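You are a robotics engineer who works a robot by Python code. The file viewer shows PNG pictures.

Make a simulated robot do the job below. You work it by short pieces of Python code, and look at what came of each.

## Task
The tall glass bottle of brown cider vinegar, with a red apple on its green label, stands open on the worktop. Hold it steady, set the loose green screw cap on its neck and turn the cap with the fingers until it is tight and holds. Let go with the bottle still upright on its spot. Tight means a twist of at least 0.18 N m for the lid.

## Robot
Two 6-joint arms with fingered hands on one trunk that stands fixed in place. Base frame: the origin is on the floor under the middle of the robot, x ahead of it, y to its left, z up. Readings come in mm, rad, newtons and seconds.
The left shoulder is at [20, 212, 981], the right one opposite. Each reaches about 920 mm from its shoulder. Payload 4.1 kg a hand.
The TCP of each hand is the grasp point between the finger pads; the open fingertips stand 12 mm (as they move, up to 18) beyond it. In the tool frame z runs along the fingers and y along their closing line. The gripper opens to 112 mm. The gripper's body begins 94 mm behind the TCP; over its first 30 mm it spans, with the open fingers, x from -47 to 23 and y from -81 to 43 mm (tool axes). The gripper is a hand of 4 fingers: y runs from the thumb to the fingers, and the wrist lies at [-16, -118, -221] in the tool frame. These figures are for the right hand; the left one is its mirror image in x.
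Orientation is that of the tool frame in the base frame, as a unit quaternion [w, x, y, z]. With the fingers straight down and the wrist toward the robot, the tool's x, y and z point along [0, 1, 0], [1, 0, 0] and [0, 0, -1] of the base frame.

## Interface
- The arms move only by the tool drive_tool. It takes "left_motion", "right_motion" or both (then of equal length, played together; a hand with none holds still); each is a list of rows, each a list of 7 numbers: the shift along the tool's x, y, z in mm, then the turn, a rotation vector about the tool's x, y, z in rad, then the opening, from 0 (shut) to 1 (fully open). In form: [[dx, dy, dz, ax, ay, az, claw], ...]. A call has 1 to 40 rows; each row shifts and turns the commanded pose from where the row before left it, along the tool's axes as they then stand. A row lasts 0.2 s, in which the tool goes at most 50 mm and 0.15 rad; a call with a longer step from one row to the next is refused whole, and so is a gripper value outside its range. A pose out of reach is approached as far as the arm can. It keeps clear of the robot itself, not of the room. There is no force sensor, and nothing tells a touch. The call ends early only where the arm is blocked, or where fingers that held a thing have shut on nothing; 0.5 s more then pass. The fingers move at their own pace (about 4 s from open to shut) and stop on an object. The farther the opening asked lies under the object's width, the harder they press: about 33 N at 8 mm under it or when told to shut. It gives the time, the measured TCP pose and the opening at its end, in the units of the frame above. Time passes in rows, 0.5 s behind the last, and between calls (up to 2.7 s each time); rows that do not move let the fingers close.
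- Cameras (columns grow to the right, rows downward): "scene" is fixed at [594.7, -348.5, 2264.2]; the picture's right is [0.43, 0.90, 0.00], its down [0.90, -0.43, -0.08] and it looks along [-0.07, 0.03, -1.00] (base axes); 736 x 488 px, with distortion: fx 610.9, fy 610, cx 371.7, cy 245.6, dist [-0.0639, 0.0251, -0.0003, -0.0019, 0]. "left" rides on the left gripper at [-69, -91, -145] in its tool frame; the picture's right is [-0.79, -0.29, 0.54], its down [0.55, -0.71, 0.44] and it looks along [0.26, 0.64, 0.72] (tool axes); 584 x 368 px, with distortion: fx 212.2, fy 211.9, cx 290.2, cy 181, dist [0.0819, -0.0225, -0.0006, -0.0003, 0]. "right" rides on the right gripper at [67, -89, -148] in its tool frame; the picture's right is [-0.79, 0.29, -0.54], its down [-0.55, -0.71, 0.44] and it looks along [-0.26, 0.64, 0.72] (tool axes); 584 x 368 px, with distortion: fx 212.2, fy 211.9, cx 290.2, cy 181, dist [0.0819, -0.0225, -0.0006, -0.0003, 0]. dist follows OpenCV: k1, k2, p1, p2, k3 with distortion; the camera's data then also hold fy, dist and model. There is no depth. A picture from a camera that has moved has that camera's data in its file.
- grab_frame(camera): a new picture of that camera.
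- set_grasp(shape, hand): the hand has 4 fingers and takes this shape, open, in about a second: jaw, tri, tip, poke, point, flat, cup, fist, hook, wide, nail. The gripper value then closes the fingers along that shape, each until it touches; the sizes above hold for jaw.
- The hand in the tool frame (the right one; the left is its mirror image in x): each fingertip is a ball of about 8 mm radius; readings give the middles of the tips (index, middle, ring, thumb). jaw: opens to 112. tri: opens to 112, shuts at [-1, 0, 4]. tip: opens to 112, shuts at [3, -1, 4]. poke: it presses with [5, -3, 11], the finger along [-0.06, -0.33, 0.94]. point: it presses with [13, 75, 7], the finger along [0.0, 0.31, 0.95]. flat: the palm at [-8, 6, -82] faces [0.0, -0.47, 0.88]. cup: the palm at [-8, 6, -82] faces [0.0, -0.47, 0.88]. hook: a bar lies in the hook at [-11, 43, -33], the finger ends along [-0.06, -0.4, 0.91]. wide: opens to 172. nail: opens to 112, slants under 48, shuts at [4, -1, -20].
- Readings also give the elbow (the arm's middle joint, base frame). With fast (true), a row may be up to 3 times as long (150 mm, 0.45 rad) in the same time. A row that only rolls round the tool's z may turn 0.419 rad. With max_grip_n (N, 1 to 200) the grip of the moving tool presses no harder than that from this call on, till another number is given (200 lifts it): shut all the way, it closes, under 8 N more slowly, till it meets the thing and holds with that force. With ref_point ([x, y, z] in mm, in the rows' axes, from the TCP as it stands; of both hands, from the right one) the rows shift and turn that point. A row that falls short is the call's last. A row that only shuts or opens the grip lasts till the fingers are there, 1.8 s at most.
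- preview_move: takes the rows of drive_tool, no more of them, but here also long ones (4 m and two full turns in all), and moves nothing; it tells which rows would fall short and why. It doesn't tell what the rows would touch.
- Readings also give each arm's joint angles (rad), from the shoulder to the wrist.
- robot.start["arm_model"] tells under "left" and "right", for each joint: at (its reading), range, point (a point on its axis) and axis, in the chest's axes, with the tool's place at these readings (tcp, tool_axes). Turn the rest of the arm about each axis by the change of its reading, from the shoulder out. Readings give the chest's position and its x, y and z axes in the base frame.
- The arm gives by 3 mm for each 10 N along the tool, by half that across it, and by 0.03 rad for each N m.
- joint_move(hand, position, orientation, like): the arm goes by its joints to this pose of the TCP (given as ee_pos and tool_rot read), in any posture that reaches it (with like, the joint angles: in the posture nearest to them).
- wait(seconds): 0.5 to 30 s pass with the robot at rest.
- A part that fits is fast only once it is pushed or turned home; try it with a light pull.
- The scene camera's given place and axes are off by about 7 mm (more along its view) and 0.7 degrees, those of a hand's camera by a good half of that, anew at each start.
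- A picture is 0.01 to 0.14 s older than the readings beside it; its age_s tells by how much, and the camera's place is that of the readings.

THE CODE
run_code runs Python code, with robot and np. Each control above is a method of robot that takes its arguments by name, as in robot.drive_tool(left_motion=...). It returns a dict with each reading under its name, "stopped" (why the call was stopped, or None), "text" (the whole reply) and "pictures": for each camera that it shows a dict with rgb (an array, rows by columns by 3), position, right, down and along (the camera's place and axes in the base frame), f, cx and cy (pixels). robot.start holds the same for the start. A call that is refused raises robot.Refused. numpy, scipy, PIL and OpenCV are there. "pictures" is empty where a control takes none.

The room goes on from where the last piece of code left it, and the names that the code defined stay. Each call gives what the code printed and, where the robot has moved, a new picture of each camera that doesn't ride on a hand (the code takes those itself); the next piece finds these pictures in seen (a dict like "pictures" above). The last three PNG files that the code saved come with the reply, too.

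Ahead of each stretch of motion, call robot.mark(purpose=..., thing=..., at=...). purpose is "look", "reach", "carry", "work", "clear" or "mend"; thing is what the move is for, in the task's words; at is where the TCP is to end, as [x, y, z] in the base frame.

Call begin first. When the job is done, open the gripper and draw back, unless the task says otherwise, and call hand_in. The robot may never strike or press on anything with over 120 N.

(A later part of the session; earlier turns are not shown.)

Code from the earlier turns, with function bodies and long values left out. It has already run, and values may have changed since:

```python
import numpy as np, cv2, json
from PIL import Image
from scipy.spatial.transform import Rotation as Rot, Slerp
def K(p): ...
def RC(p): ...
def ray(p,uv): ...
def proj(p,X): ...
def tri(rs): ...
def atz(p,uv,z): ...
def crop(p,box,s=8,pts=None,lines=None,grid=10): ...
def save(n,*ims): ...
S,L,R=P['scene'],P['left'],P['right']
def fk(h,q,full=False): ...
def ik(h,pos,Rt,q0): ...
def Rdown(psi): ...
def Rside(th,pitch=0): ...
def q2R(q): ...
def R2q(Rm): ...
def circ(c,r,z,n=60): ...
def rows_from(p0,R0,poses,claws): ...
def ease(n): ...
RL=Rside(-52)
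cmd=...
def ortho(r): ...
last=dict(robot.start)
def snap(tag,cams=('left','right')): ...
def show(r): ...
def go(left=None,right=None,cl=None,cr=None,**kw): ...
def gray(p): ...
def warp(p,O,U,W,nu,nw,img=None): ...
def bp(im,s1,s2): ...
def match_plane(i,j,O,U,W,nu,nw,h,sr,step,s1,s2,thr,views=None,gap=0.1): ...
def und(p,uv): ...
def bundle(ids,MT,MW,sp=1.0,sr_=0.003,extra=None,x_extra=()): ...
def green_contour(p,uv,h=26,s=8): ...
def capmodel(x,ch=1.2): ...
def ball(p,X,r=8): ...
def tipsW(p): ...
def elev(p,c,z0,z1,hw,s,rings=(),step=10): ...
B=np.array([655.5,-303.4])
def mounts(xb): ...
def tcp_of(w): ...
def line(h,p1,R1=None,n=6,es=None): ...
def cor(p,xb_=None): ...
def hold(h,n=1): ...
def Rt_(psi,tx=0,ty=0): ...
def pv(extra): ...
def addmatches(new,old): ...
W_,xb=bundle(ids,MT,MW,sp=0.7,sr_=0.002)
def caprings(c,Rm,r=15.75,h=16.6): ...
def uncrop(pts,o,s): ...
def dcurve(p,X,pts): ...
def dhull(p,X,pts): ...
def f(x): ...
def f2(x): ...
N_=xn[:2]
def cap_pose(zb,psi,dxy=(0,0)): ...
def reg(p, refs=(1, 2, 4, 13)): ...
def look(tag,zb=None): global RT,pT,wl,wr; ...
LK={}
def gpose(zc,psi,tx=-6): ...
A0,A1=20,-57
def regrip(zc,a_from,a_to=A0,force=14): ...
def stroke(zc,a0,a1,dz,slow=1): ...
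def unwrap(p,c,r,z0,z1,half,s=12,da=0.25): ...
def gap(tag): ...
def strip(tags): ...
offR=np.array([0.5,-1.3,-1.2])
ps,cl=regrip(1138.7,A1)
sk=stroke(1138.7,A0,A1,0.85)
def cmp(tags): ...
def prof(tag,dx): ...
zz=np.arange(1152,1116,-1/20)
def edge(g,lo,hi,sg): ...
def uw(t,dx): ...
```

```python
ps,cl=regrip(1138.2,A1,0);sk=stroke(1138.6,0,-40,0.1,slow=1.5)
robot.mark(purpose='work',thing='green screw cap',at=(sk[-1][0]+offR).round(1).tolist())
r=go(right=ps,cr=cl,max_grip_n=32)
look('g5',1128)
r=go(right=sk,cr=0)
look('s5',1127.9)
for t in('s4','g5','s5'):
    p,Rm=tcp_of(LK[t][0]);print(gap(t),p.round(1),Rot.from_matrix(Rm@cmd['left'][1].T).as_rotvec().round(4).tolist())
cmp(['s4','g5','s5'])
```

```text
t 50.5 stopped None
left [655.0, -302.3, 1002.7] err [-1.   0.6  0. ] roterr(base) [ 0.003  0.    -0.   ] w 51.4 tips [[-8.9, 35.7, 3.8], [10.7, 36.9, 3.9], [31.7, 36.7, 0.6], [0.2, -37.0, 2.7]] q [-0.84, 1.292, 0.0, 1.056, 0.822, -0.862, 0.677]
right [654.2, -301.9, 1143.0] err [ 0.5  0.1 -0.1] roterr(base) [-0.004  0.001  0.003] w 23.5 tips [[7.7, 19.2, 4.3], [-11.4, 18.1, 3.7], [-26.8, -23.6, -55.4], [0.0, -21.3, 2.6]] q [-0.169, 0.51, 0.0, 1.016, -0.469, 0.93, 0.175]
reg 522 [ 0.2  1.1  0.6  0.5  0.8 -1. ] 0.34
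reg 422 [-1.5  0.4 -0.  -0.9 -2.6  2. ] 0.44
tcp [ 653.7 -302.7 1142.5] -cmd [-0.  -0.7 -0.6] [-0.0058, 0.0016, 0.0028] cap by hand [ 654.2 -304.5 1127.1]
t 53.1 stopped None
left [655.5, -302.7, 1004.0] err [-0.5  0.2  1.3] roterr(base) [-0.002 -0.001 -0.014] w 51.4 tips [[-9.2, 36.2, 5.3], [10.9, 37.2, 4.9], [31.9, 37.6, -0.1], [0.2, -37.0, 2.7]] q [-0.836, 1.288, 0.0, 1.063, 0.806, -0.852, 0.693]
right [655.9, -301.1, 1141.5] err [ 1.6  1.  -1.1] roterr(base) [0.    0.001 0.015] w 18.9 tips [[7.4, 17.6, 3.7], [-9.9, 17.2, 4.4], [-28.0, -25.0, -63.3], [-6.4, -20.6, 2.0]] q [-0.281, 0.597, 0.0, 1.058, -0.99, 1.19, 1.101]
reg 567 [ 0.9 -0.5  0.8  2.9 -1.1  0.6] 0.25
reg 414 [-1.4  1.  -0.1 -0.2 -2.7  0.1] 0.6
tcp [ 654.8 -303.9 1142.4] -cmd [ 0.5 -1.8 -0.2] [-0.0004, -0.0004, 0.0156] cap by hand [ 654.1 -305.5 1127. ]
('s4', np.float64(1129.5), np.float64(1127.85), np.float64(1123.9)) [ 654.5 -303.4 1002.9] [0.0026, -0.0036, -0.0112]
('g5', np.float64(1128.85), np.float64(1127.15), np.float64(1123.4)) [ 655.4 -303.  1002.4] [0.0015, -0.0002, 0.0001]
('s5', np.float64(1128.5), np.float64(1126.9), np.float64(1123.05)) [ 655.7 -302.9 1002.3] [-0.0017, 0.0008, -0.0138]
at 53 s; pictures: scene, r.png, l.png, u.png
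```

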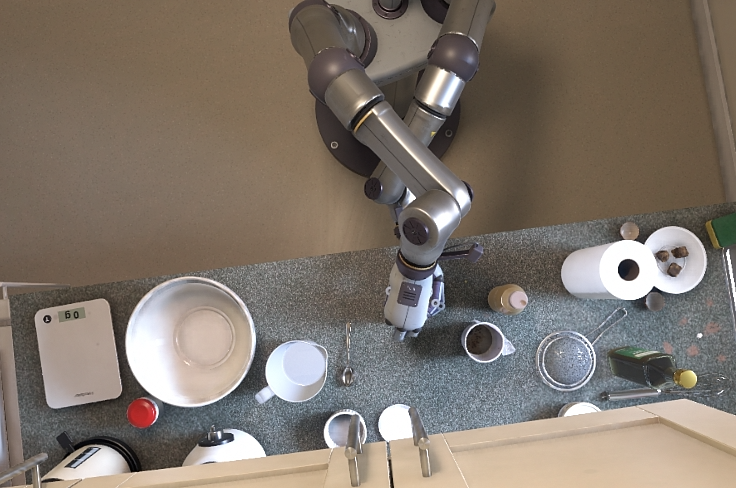

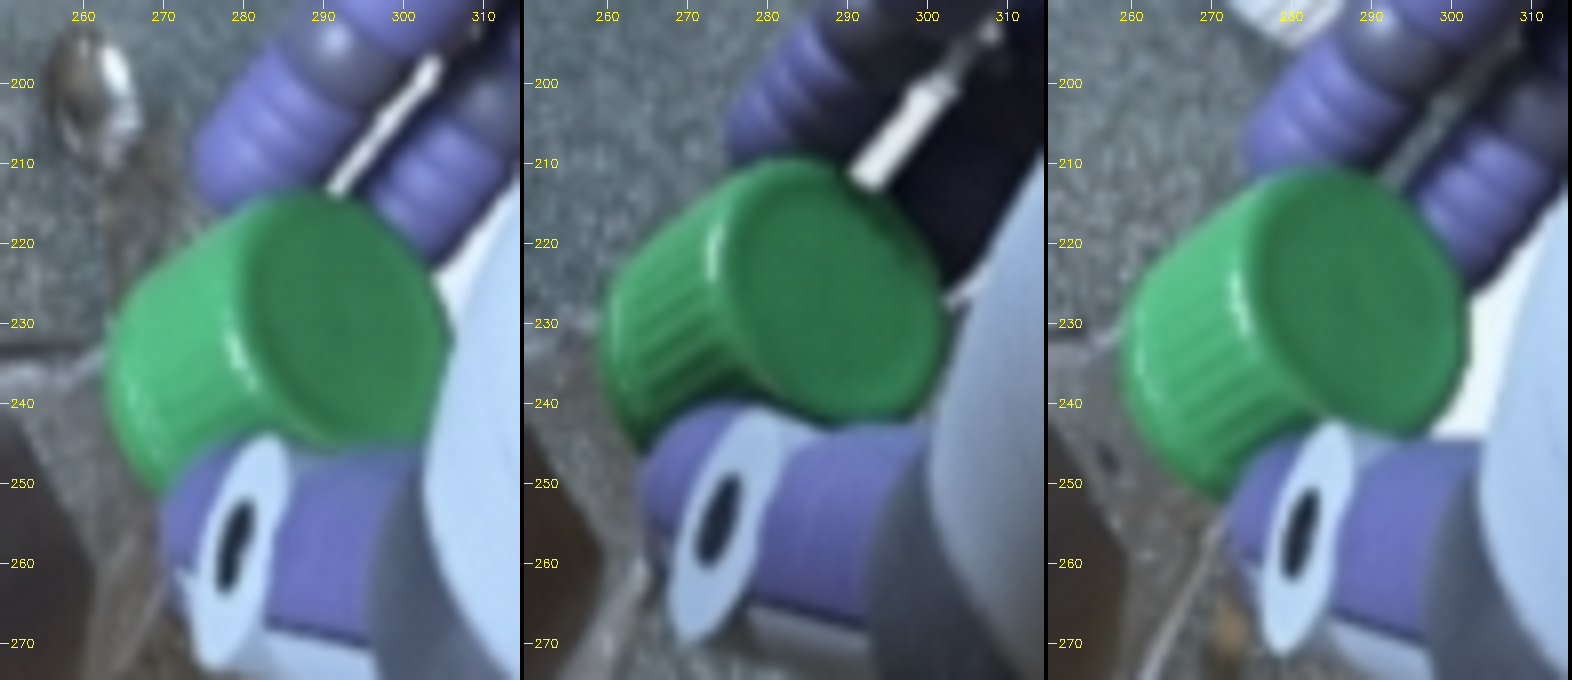

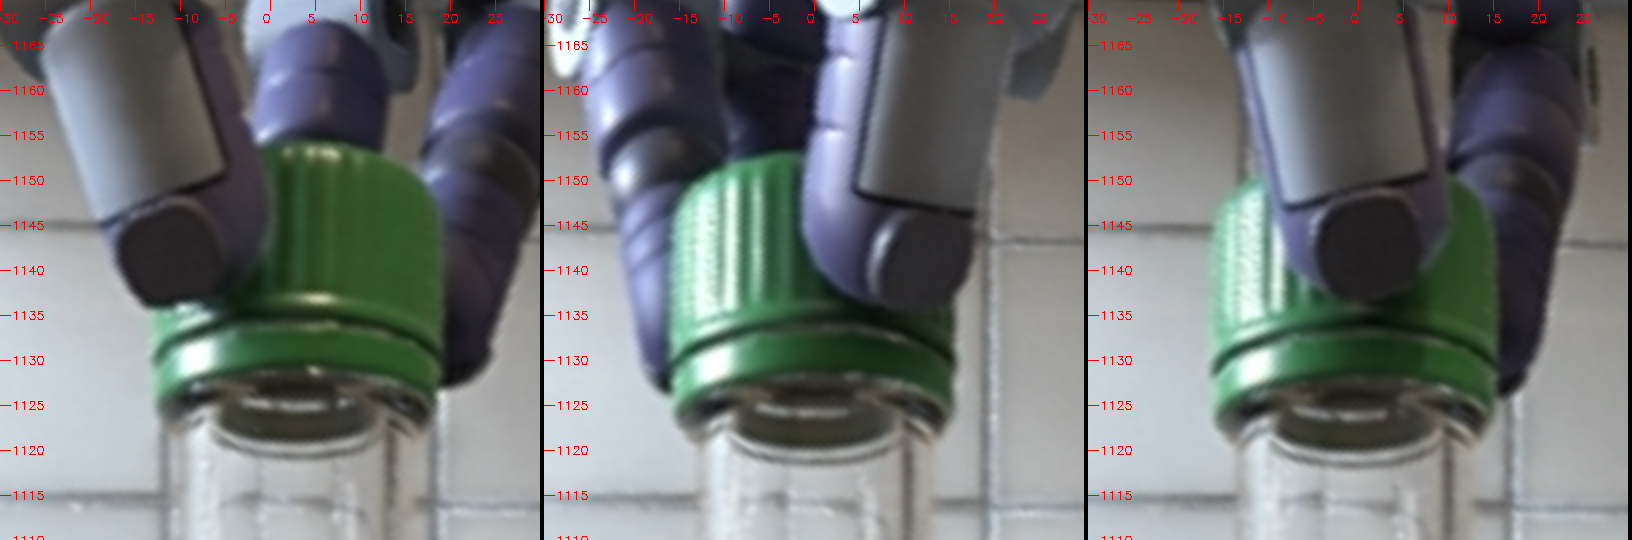

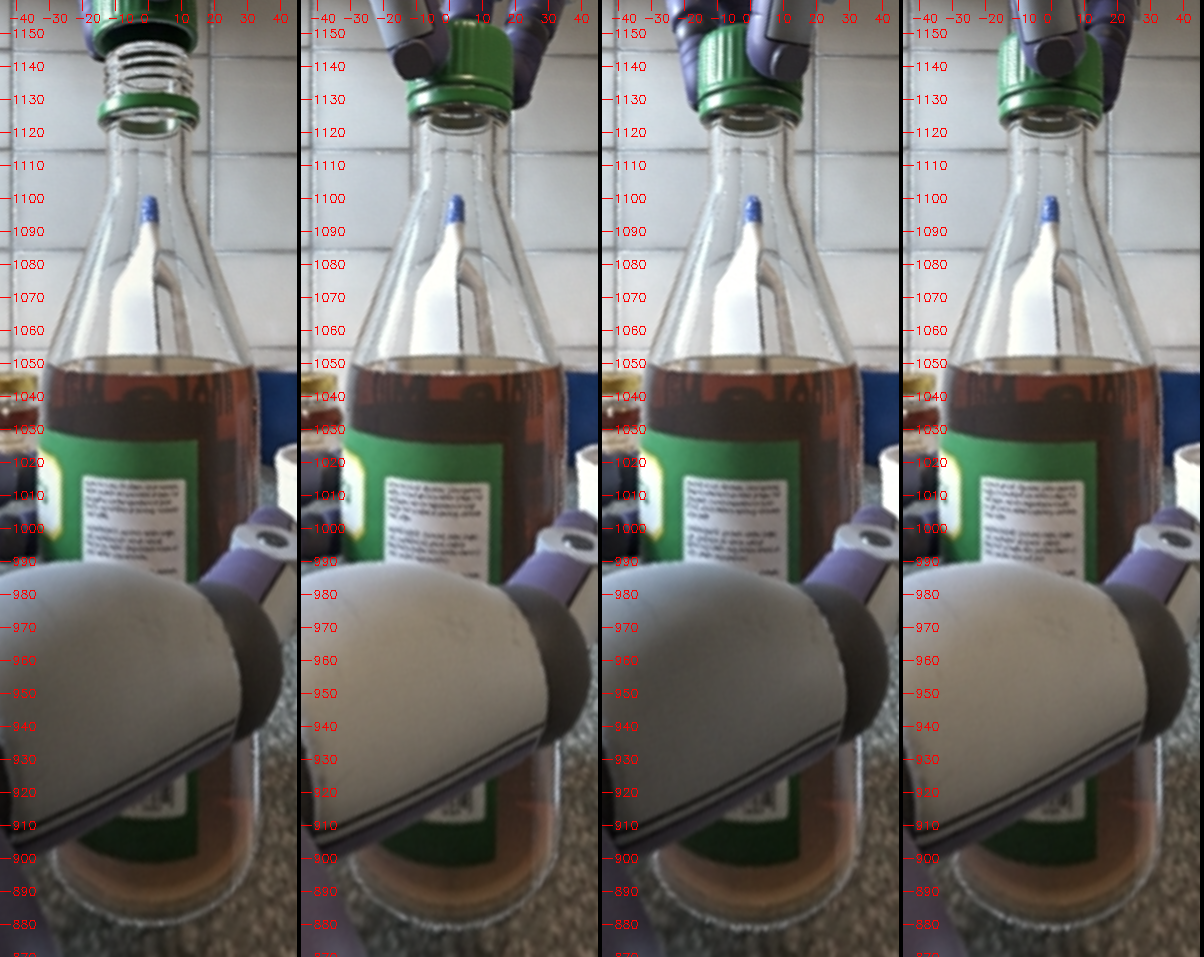

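```python
p0,R0=cmd['right'];pe=np.array([530,-375,1215.]);Re=Rt_(-20,-6)
P1=p0+[0,0,60];P2=p0+[-10,-5,70];sl=Slerp([0,1],Rot.from_matrix([R0,Re]))
out=[((1-s)**3*p0+3*s*(1-s)**2*P1+3*s*s*(1-s)*P2+s**3*pe,sl(min(1,2*s)).as_matrix()) for s in ease(10)]
q=np.array(last['right_joint angles']);bad=0
for p,r_ in out:
    q,e=ik('right',p+offR,r_,q);bad=max(bad,e);print(p.round(),q[3].round(2),round(e,1))
assert bad<0.5
robot.mark(purpose='clear',thing='green screw cap',at=pe.tolist())
r=go(right=hold('right')+out,cr=0.55)
va=snap('capfree')
pl=cmd['left'][0]-125*RL[:,2]+[0,0,8]
robot.mark(purpose='clear',thing='cider vinegar bottle',at=pl.round(1).tolist())
r=go(left=hold('left')+line('left',pl,n=8),cl=[0.9]+[1]*8)
ve=snap('end',('left','right','scene'))
wl=reg(ve['left'],(5,12));wr=reg(ve['right'])
save('l.png',elev(W_[5],B,870,1170,50,3.2),elev(wl,B,870,1170,50,3.2),elev(wr,B,870,1170,50,3.2))
save('r.png',elev(cor(va['left']),N_,1110,1170,30,9,step=5),elev(wl,N_,1110,1170,30,9,step=5),elev(wr,N_,1105,1165,30,9,step=5))
save('u.png',crop(S,(250,230,560,430),3),crop(ve['scene'],(250,230,560,430),3))
```

```text
[ 654. -302. 1154.] 1.02 0.0
[ 653. -303. 1167.] 0.96 0.0
[ 651. -304. 1180.] 0.92 0.0
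[ 645. -307. 1191.] 0.89 0.0
[ 635. -313. 1200.] 0.91 0.0
[ 620. -322. 1207.] 0.97 0.0
[ 599. -334. 1211.] 1.07 0.0
[ 575. -348. 1213.] 1.18 0.0
[ 551. -363. 1214.] 1.27 0.0
[ 530. -375. 1215.] 1.34 0.0
t 57.0 stopped None
left [655.7, -302.4, 1003.9] err [-0.3  0.5  1.2] roterr(base) [ 0.001  0.001 -0.   ] w 51.6 tips [[-9.1, 36.8, 4.6], [10.9, 37.2, 4.9], [31.9, 37.6, -0.1], [0.2, -37.0, 2.7]] q [-0.84, 1.293, 0.0, 1.052, 0.824, -0.859, 0.677]
right [531.4, -375.8, 1214.1] err [ 1.4 -0.8 -0.9] roterr(base) [-0.004 -0.003  0.001] w 61.3 tips [[10.1, 37.9, 3.7], [-10.8, 39.4, 4.3], [-26.7, -21.8, -44.7], [-0.1, -39.0, 3.4]] q [-0.199, 0.161, 0.0, 1.344, -0.745, 1.054, 0.593]
t 60.2 stopped None
left [578.4, -203.6, 1009.7] err [-0.6  0.8 -1. ] roterr(base) [-0.002  0.003 -0.   ] w 106.9 tips [[-11.7, 62.2, 3.6], [11.5, 62.4, 4.3], [34.2, 64.4, 0.7], [-1.1, -64.6, 2.1]] q [-0.85, 1.019, 0.0, 1.723, 0.665, -1.157, 0.991]
right [531.5, -375.7, 1214.2] err [ 1.5 -0.7 -0.8] roterr(base) [-0.003  0.     0.   ] w 61.3 tips [[10.1, 37.9, 3.7], [-10.8, 39.4, 4.3], [-26.7, -21.8, -44.7], [-0.1, -39.0, 3.4]] q [-0.201, 0.161, 0.0, 1.342, -0.745, 1.056, 0.593]
reg 524 [-0.5  0.4  0.4 -0.3 -3.2  2.7] 0.31
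reg 984 [ 0.5 -0.9  1.2  0.  -0.6 -1.2] 0.21
at 60 s; pictures: scene, l.png, r.png, u.png
```

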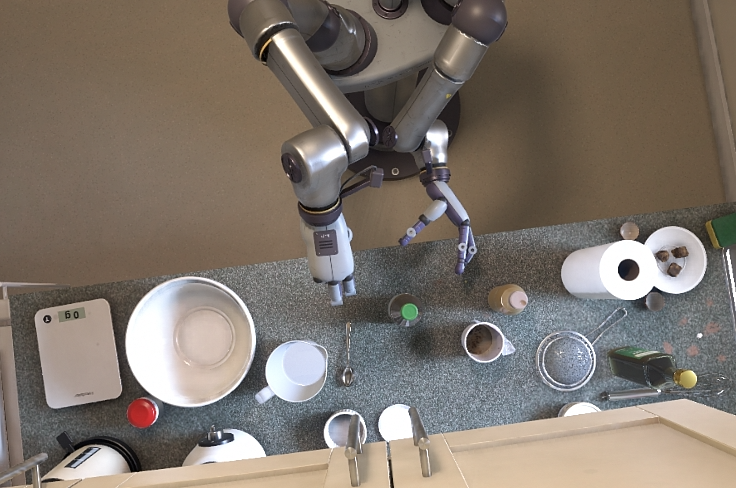

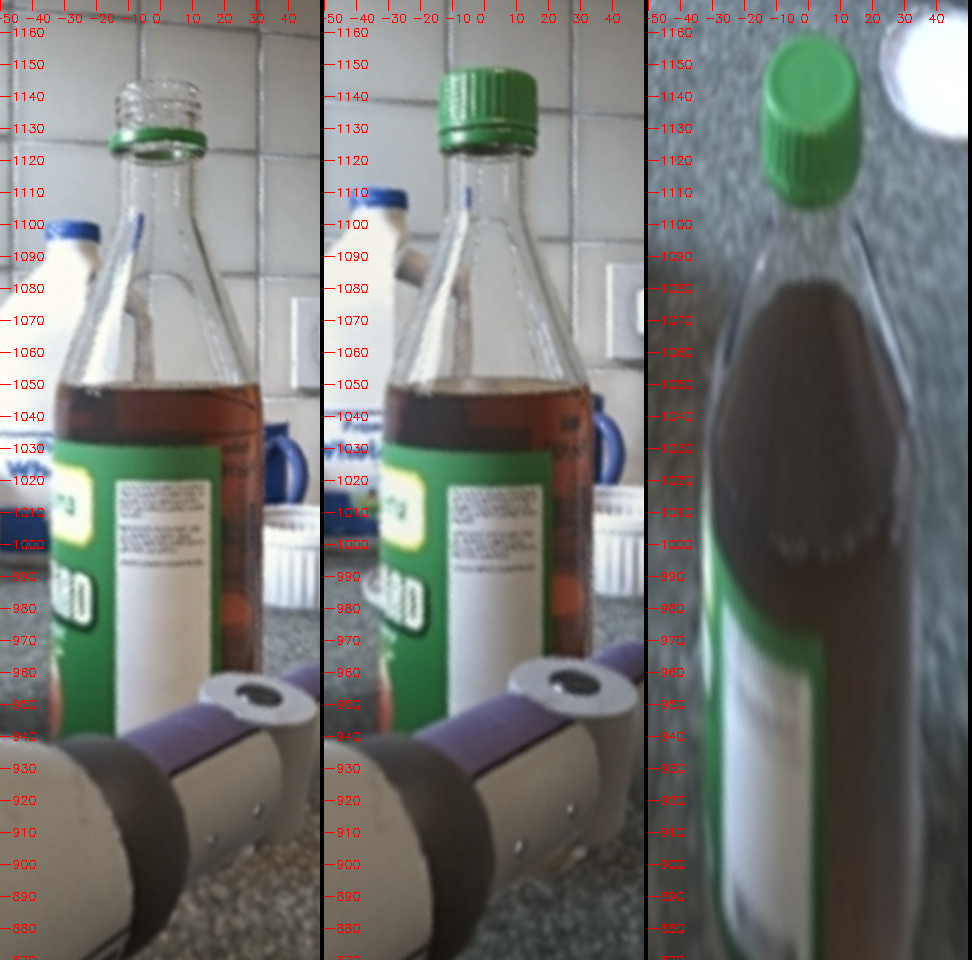

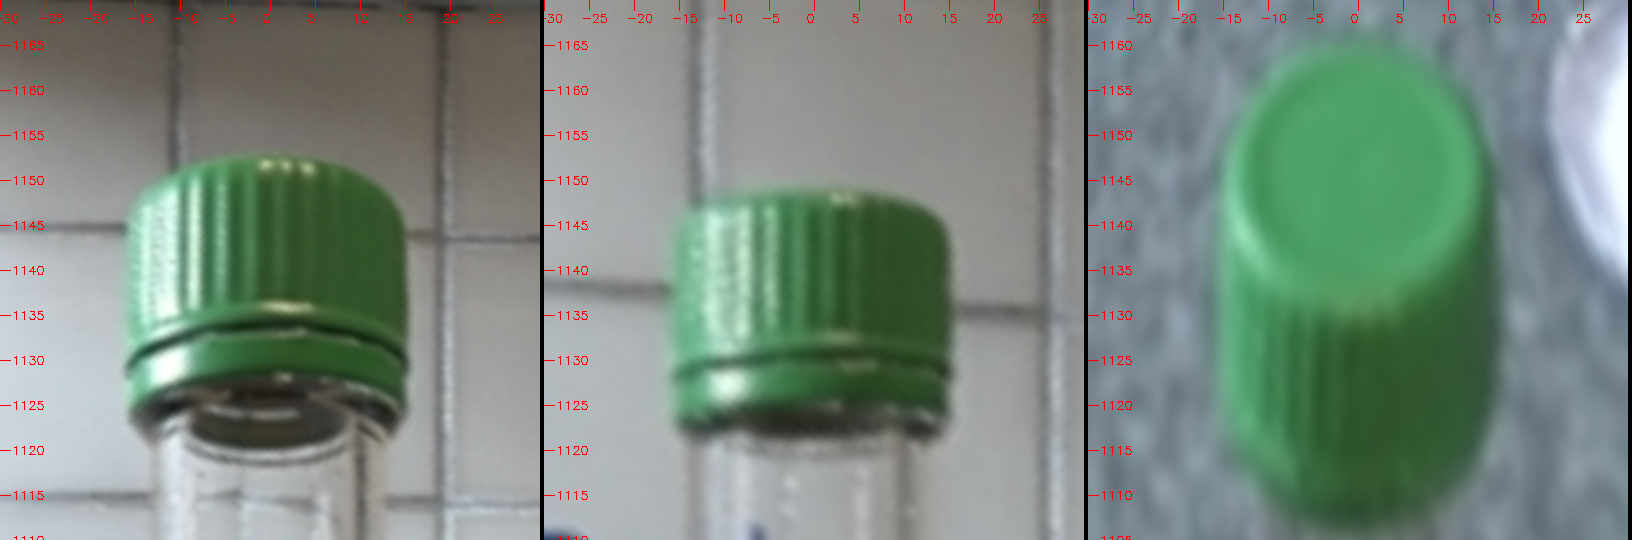

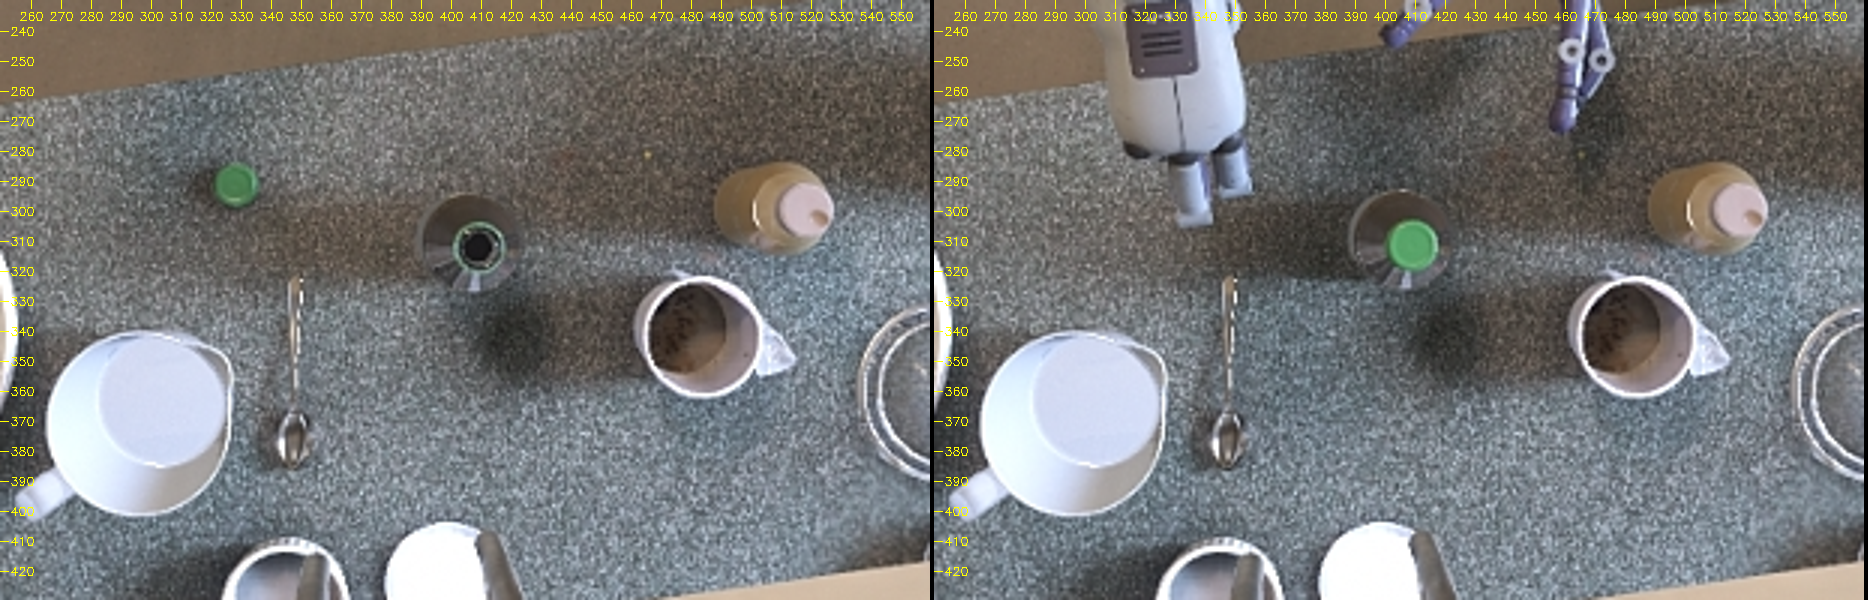

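Request:
hand_in()

```text
Handed in.
```

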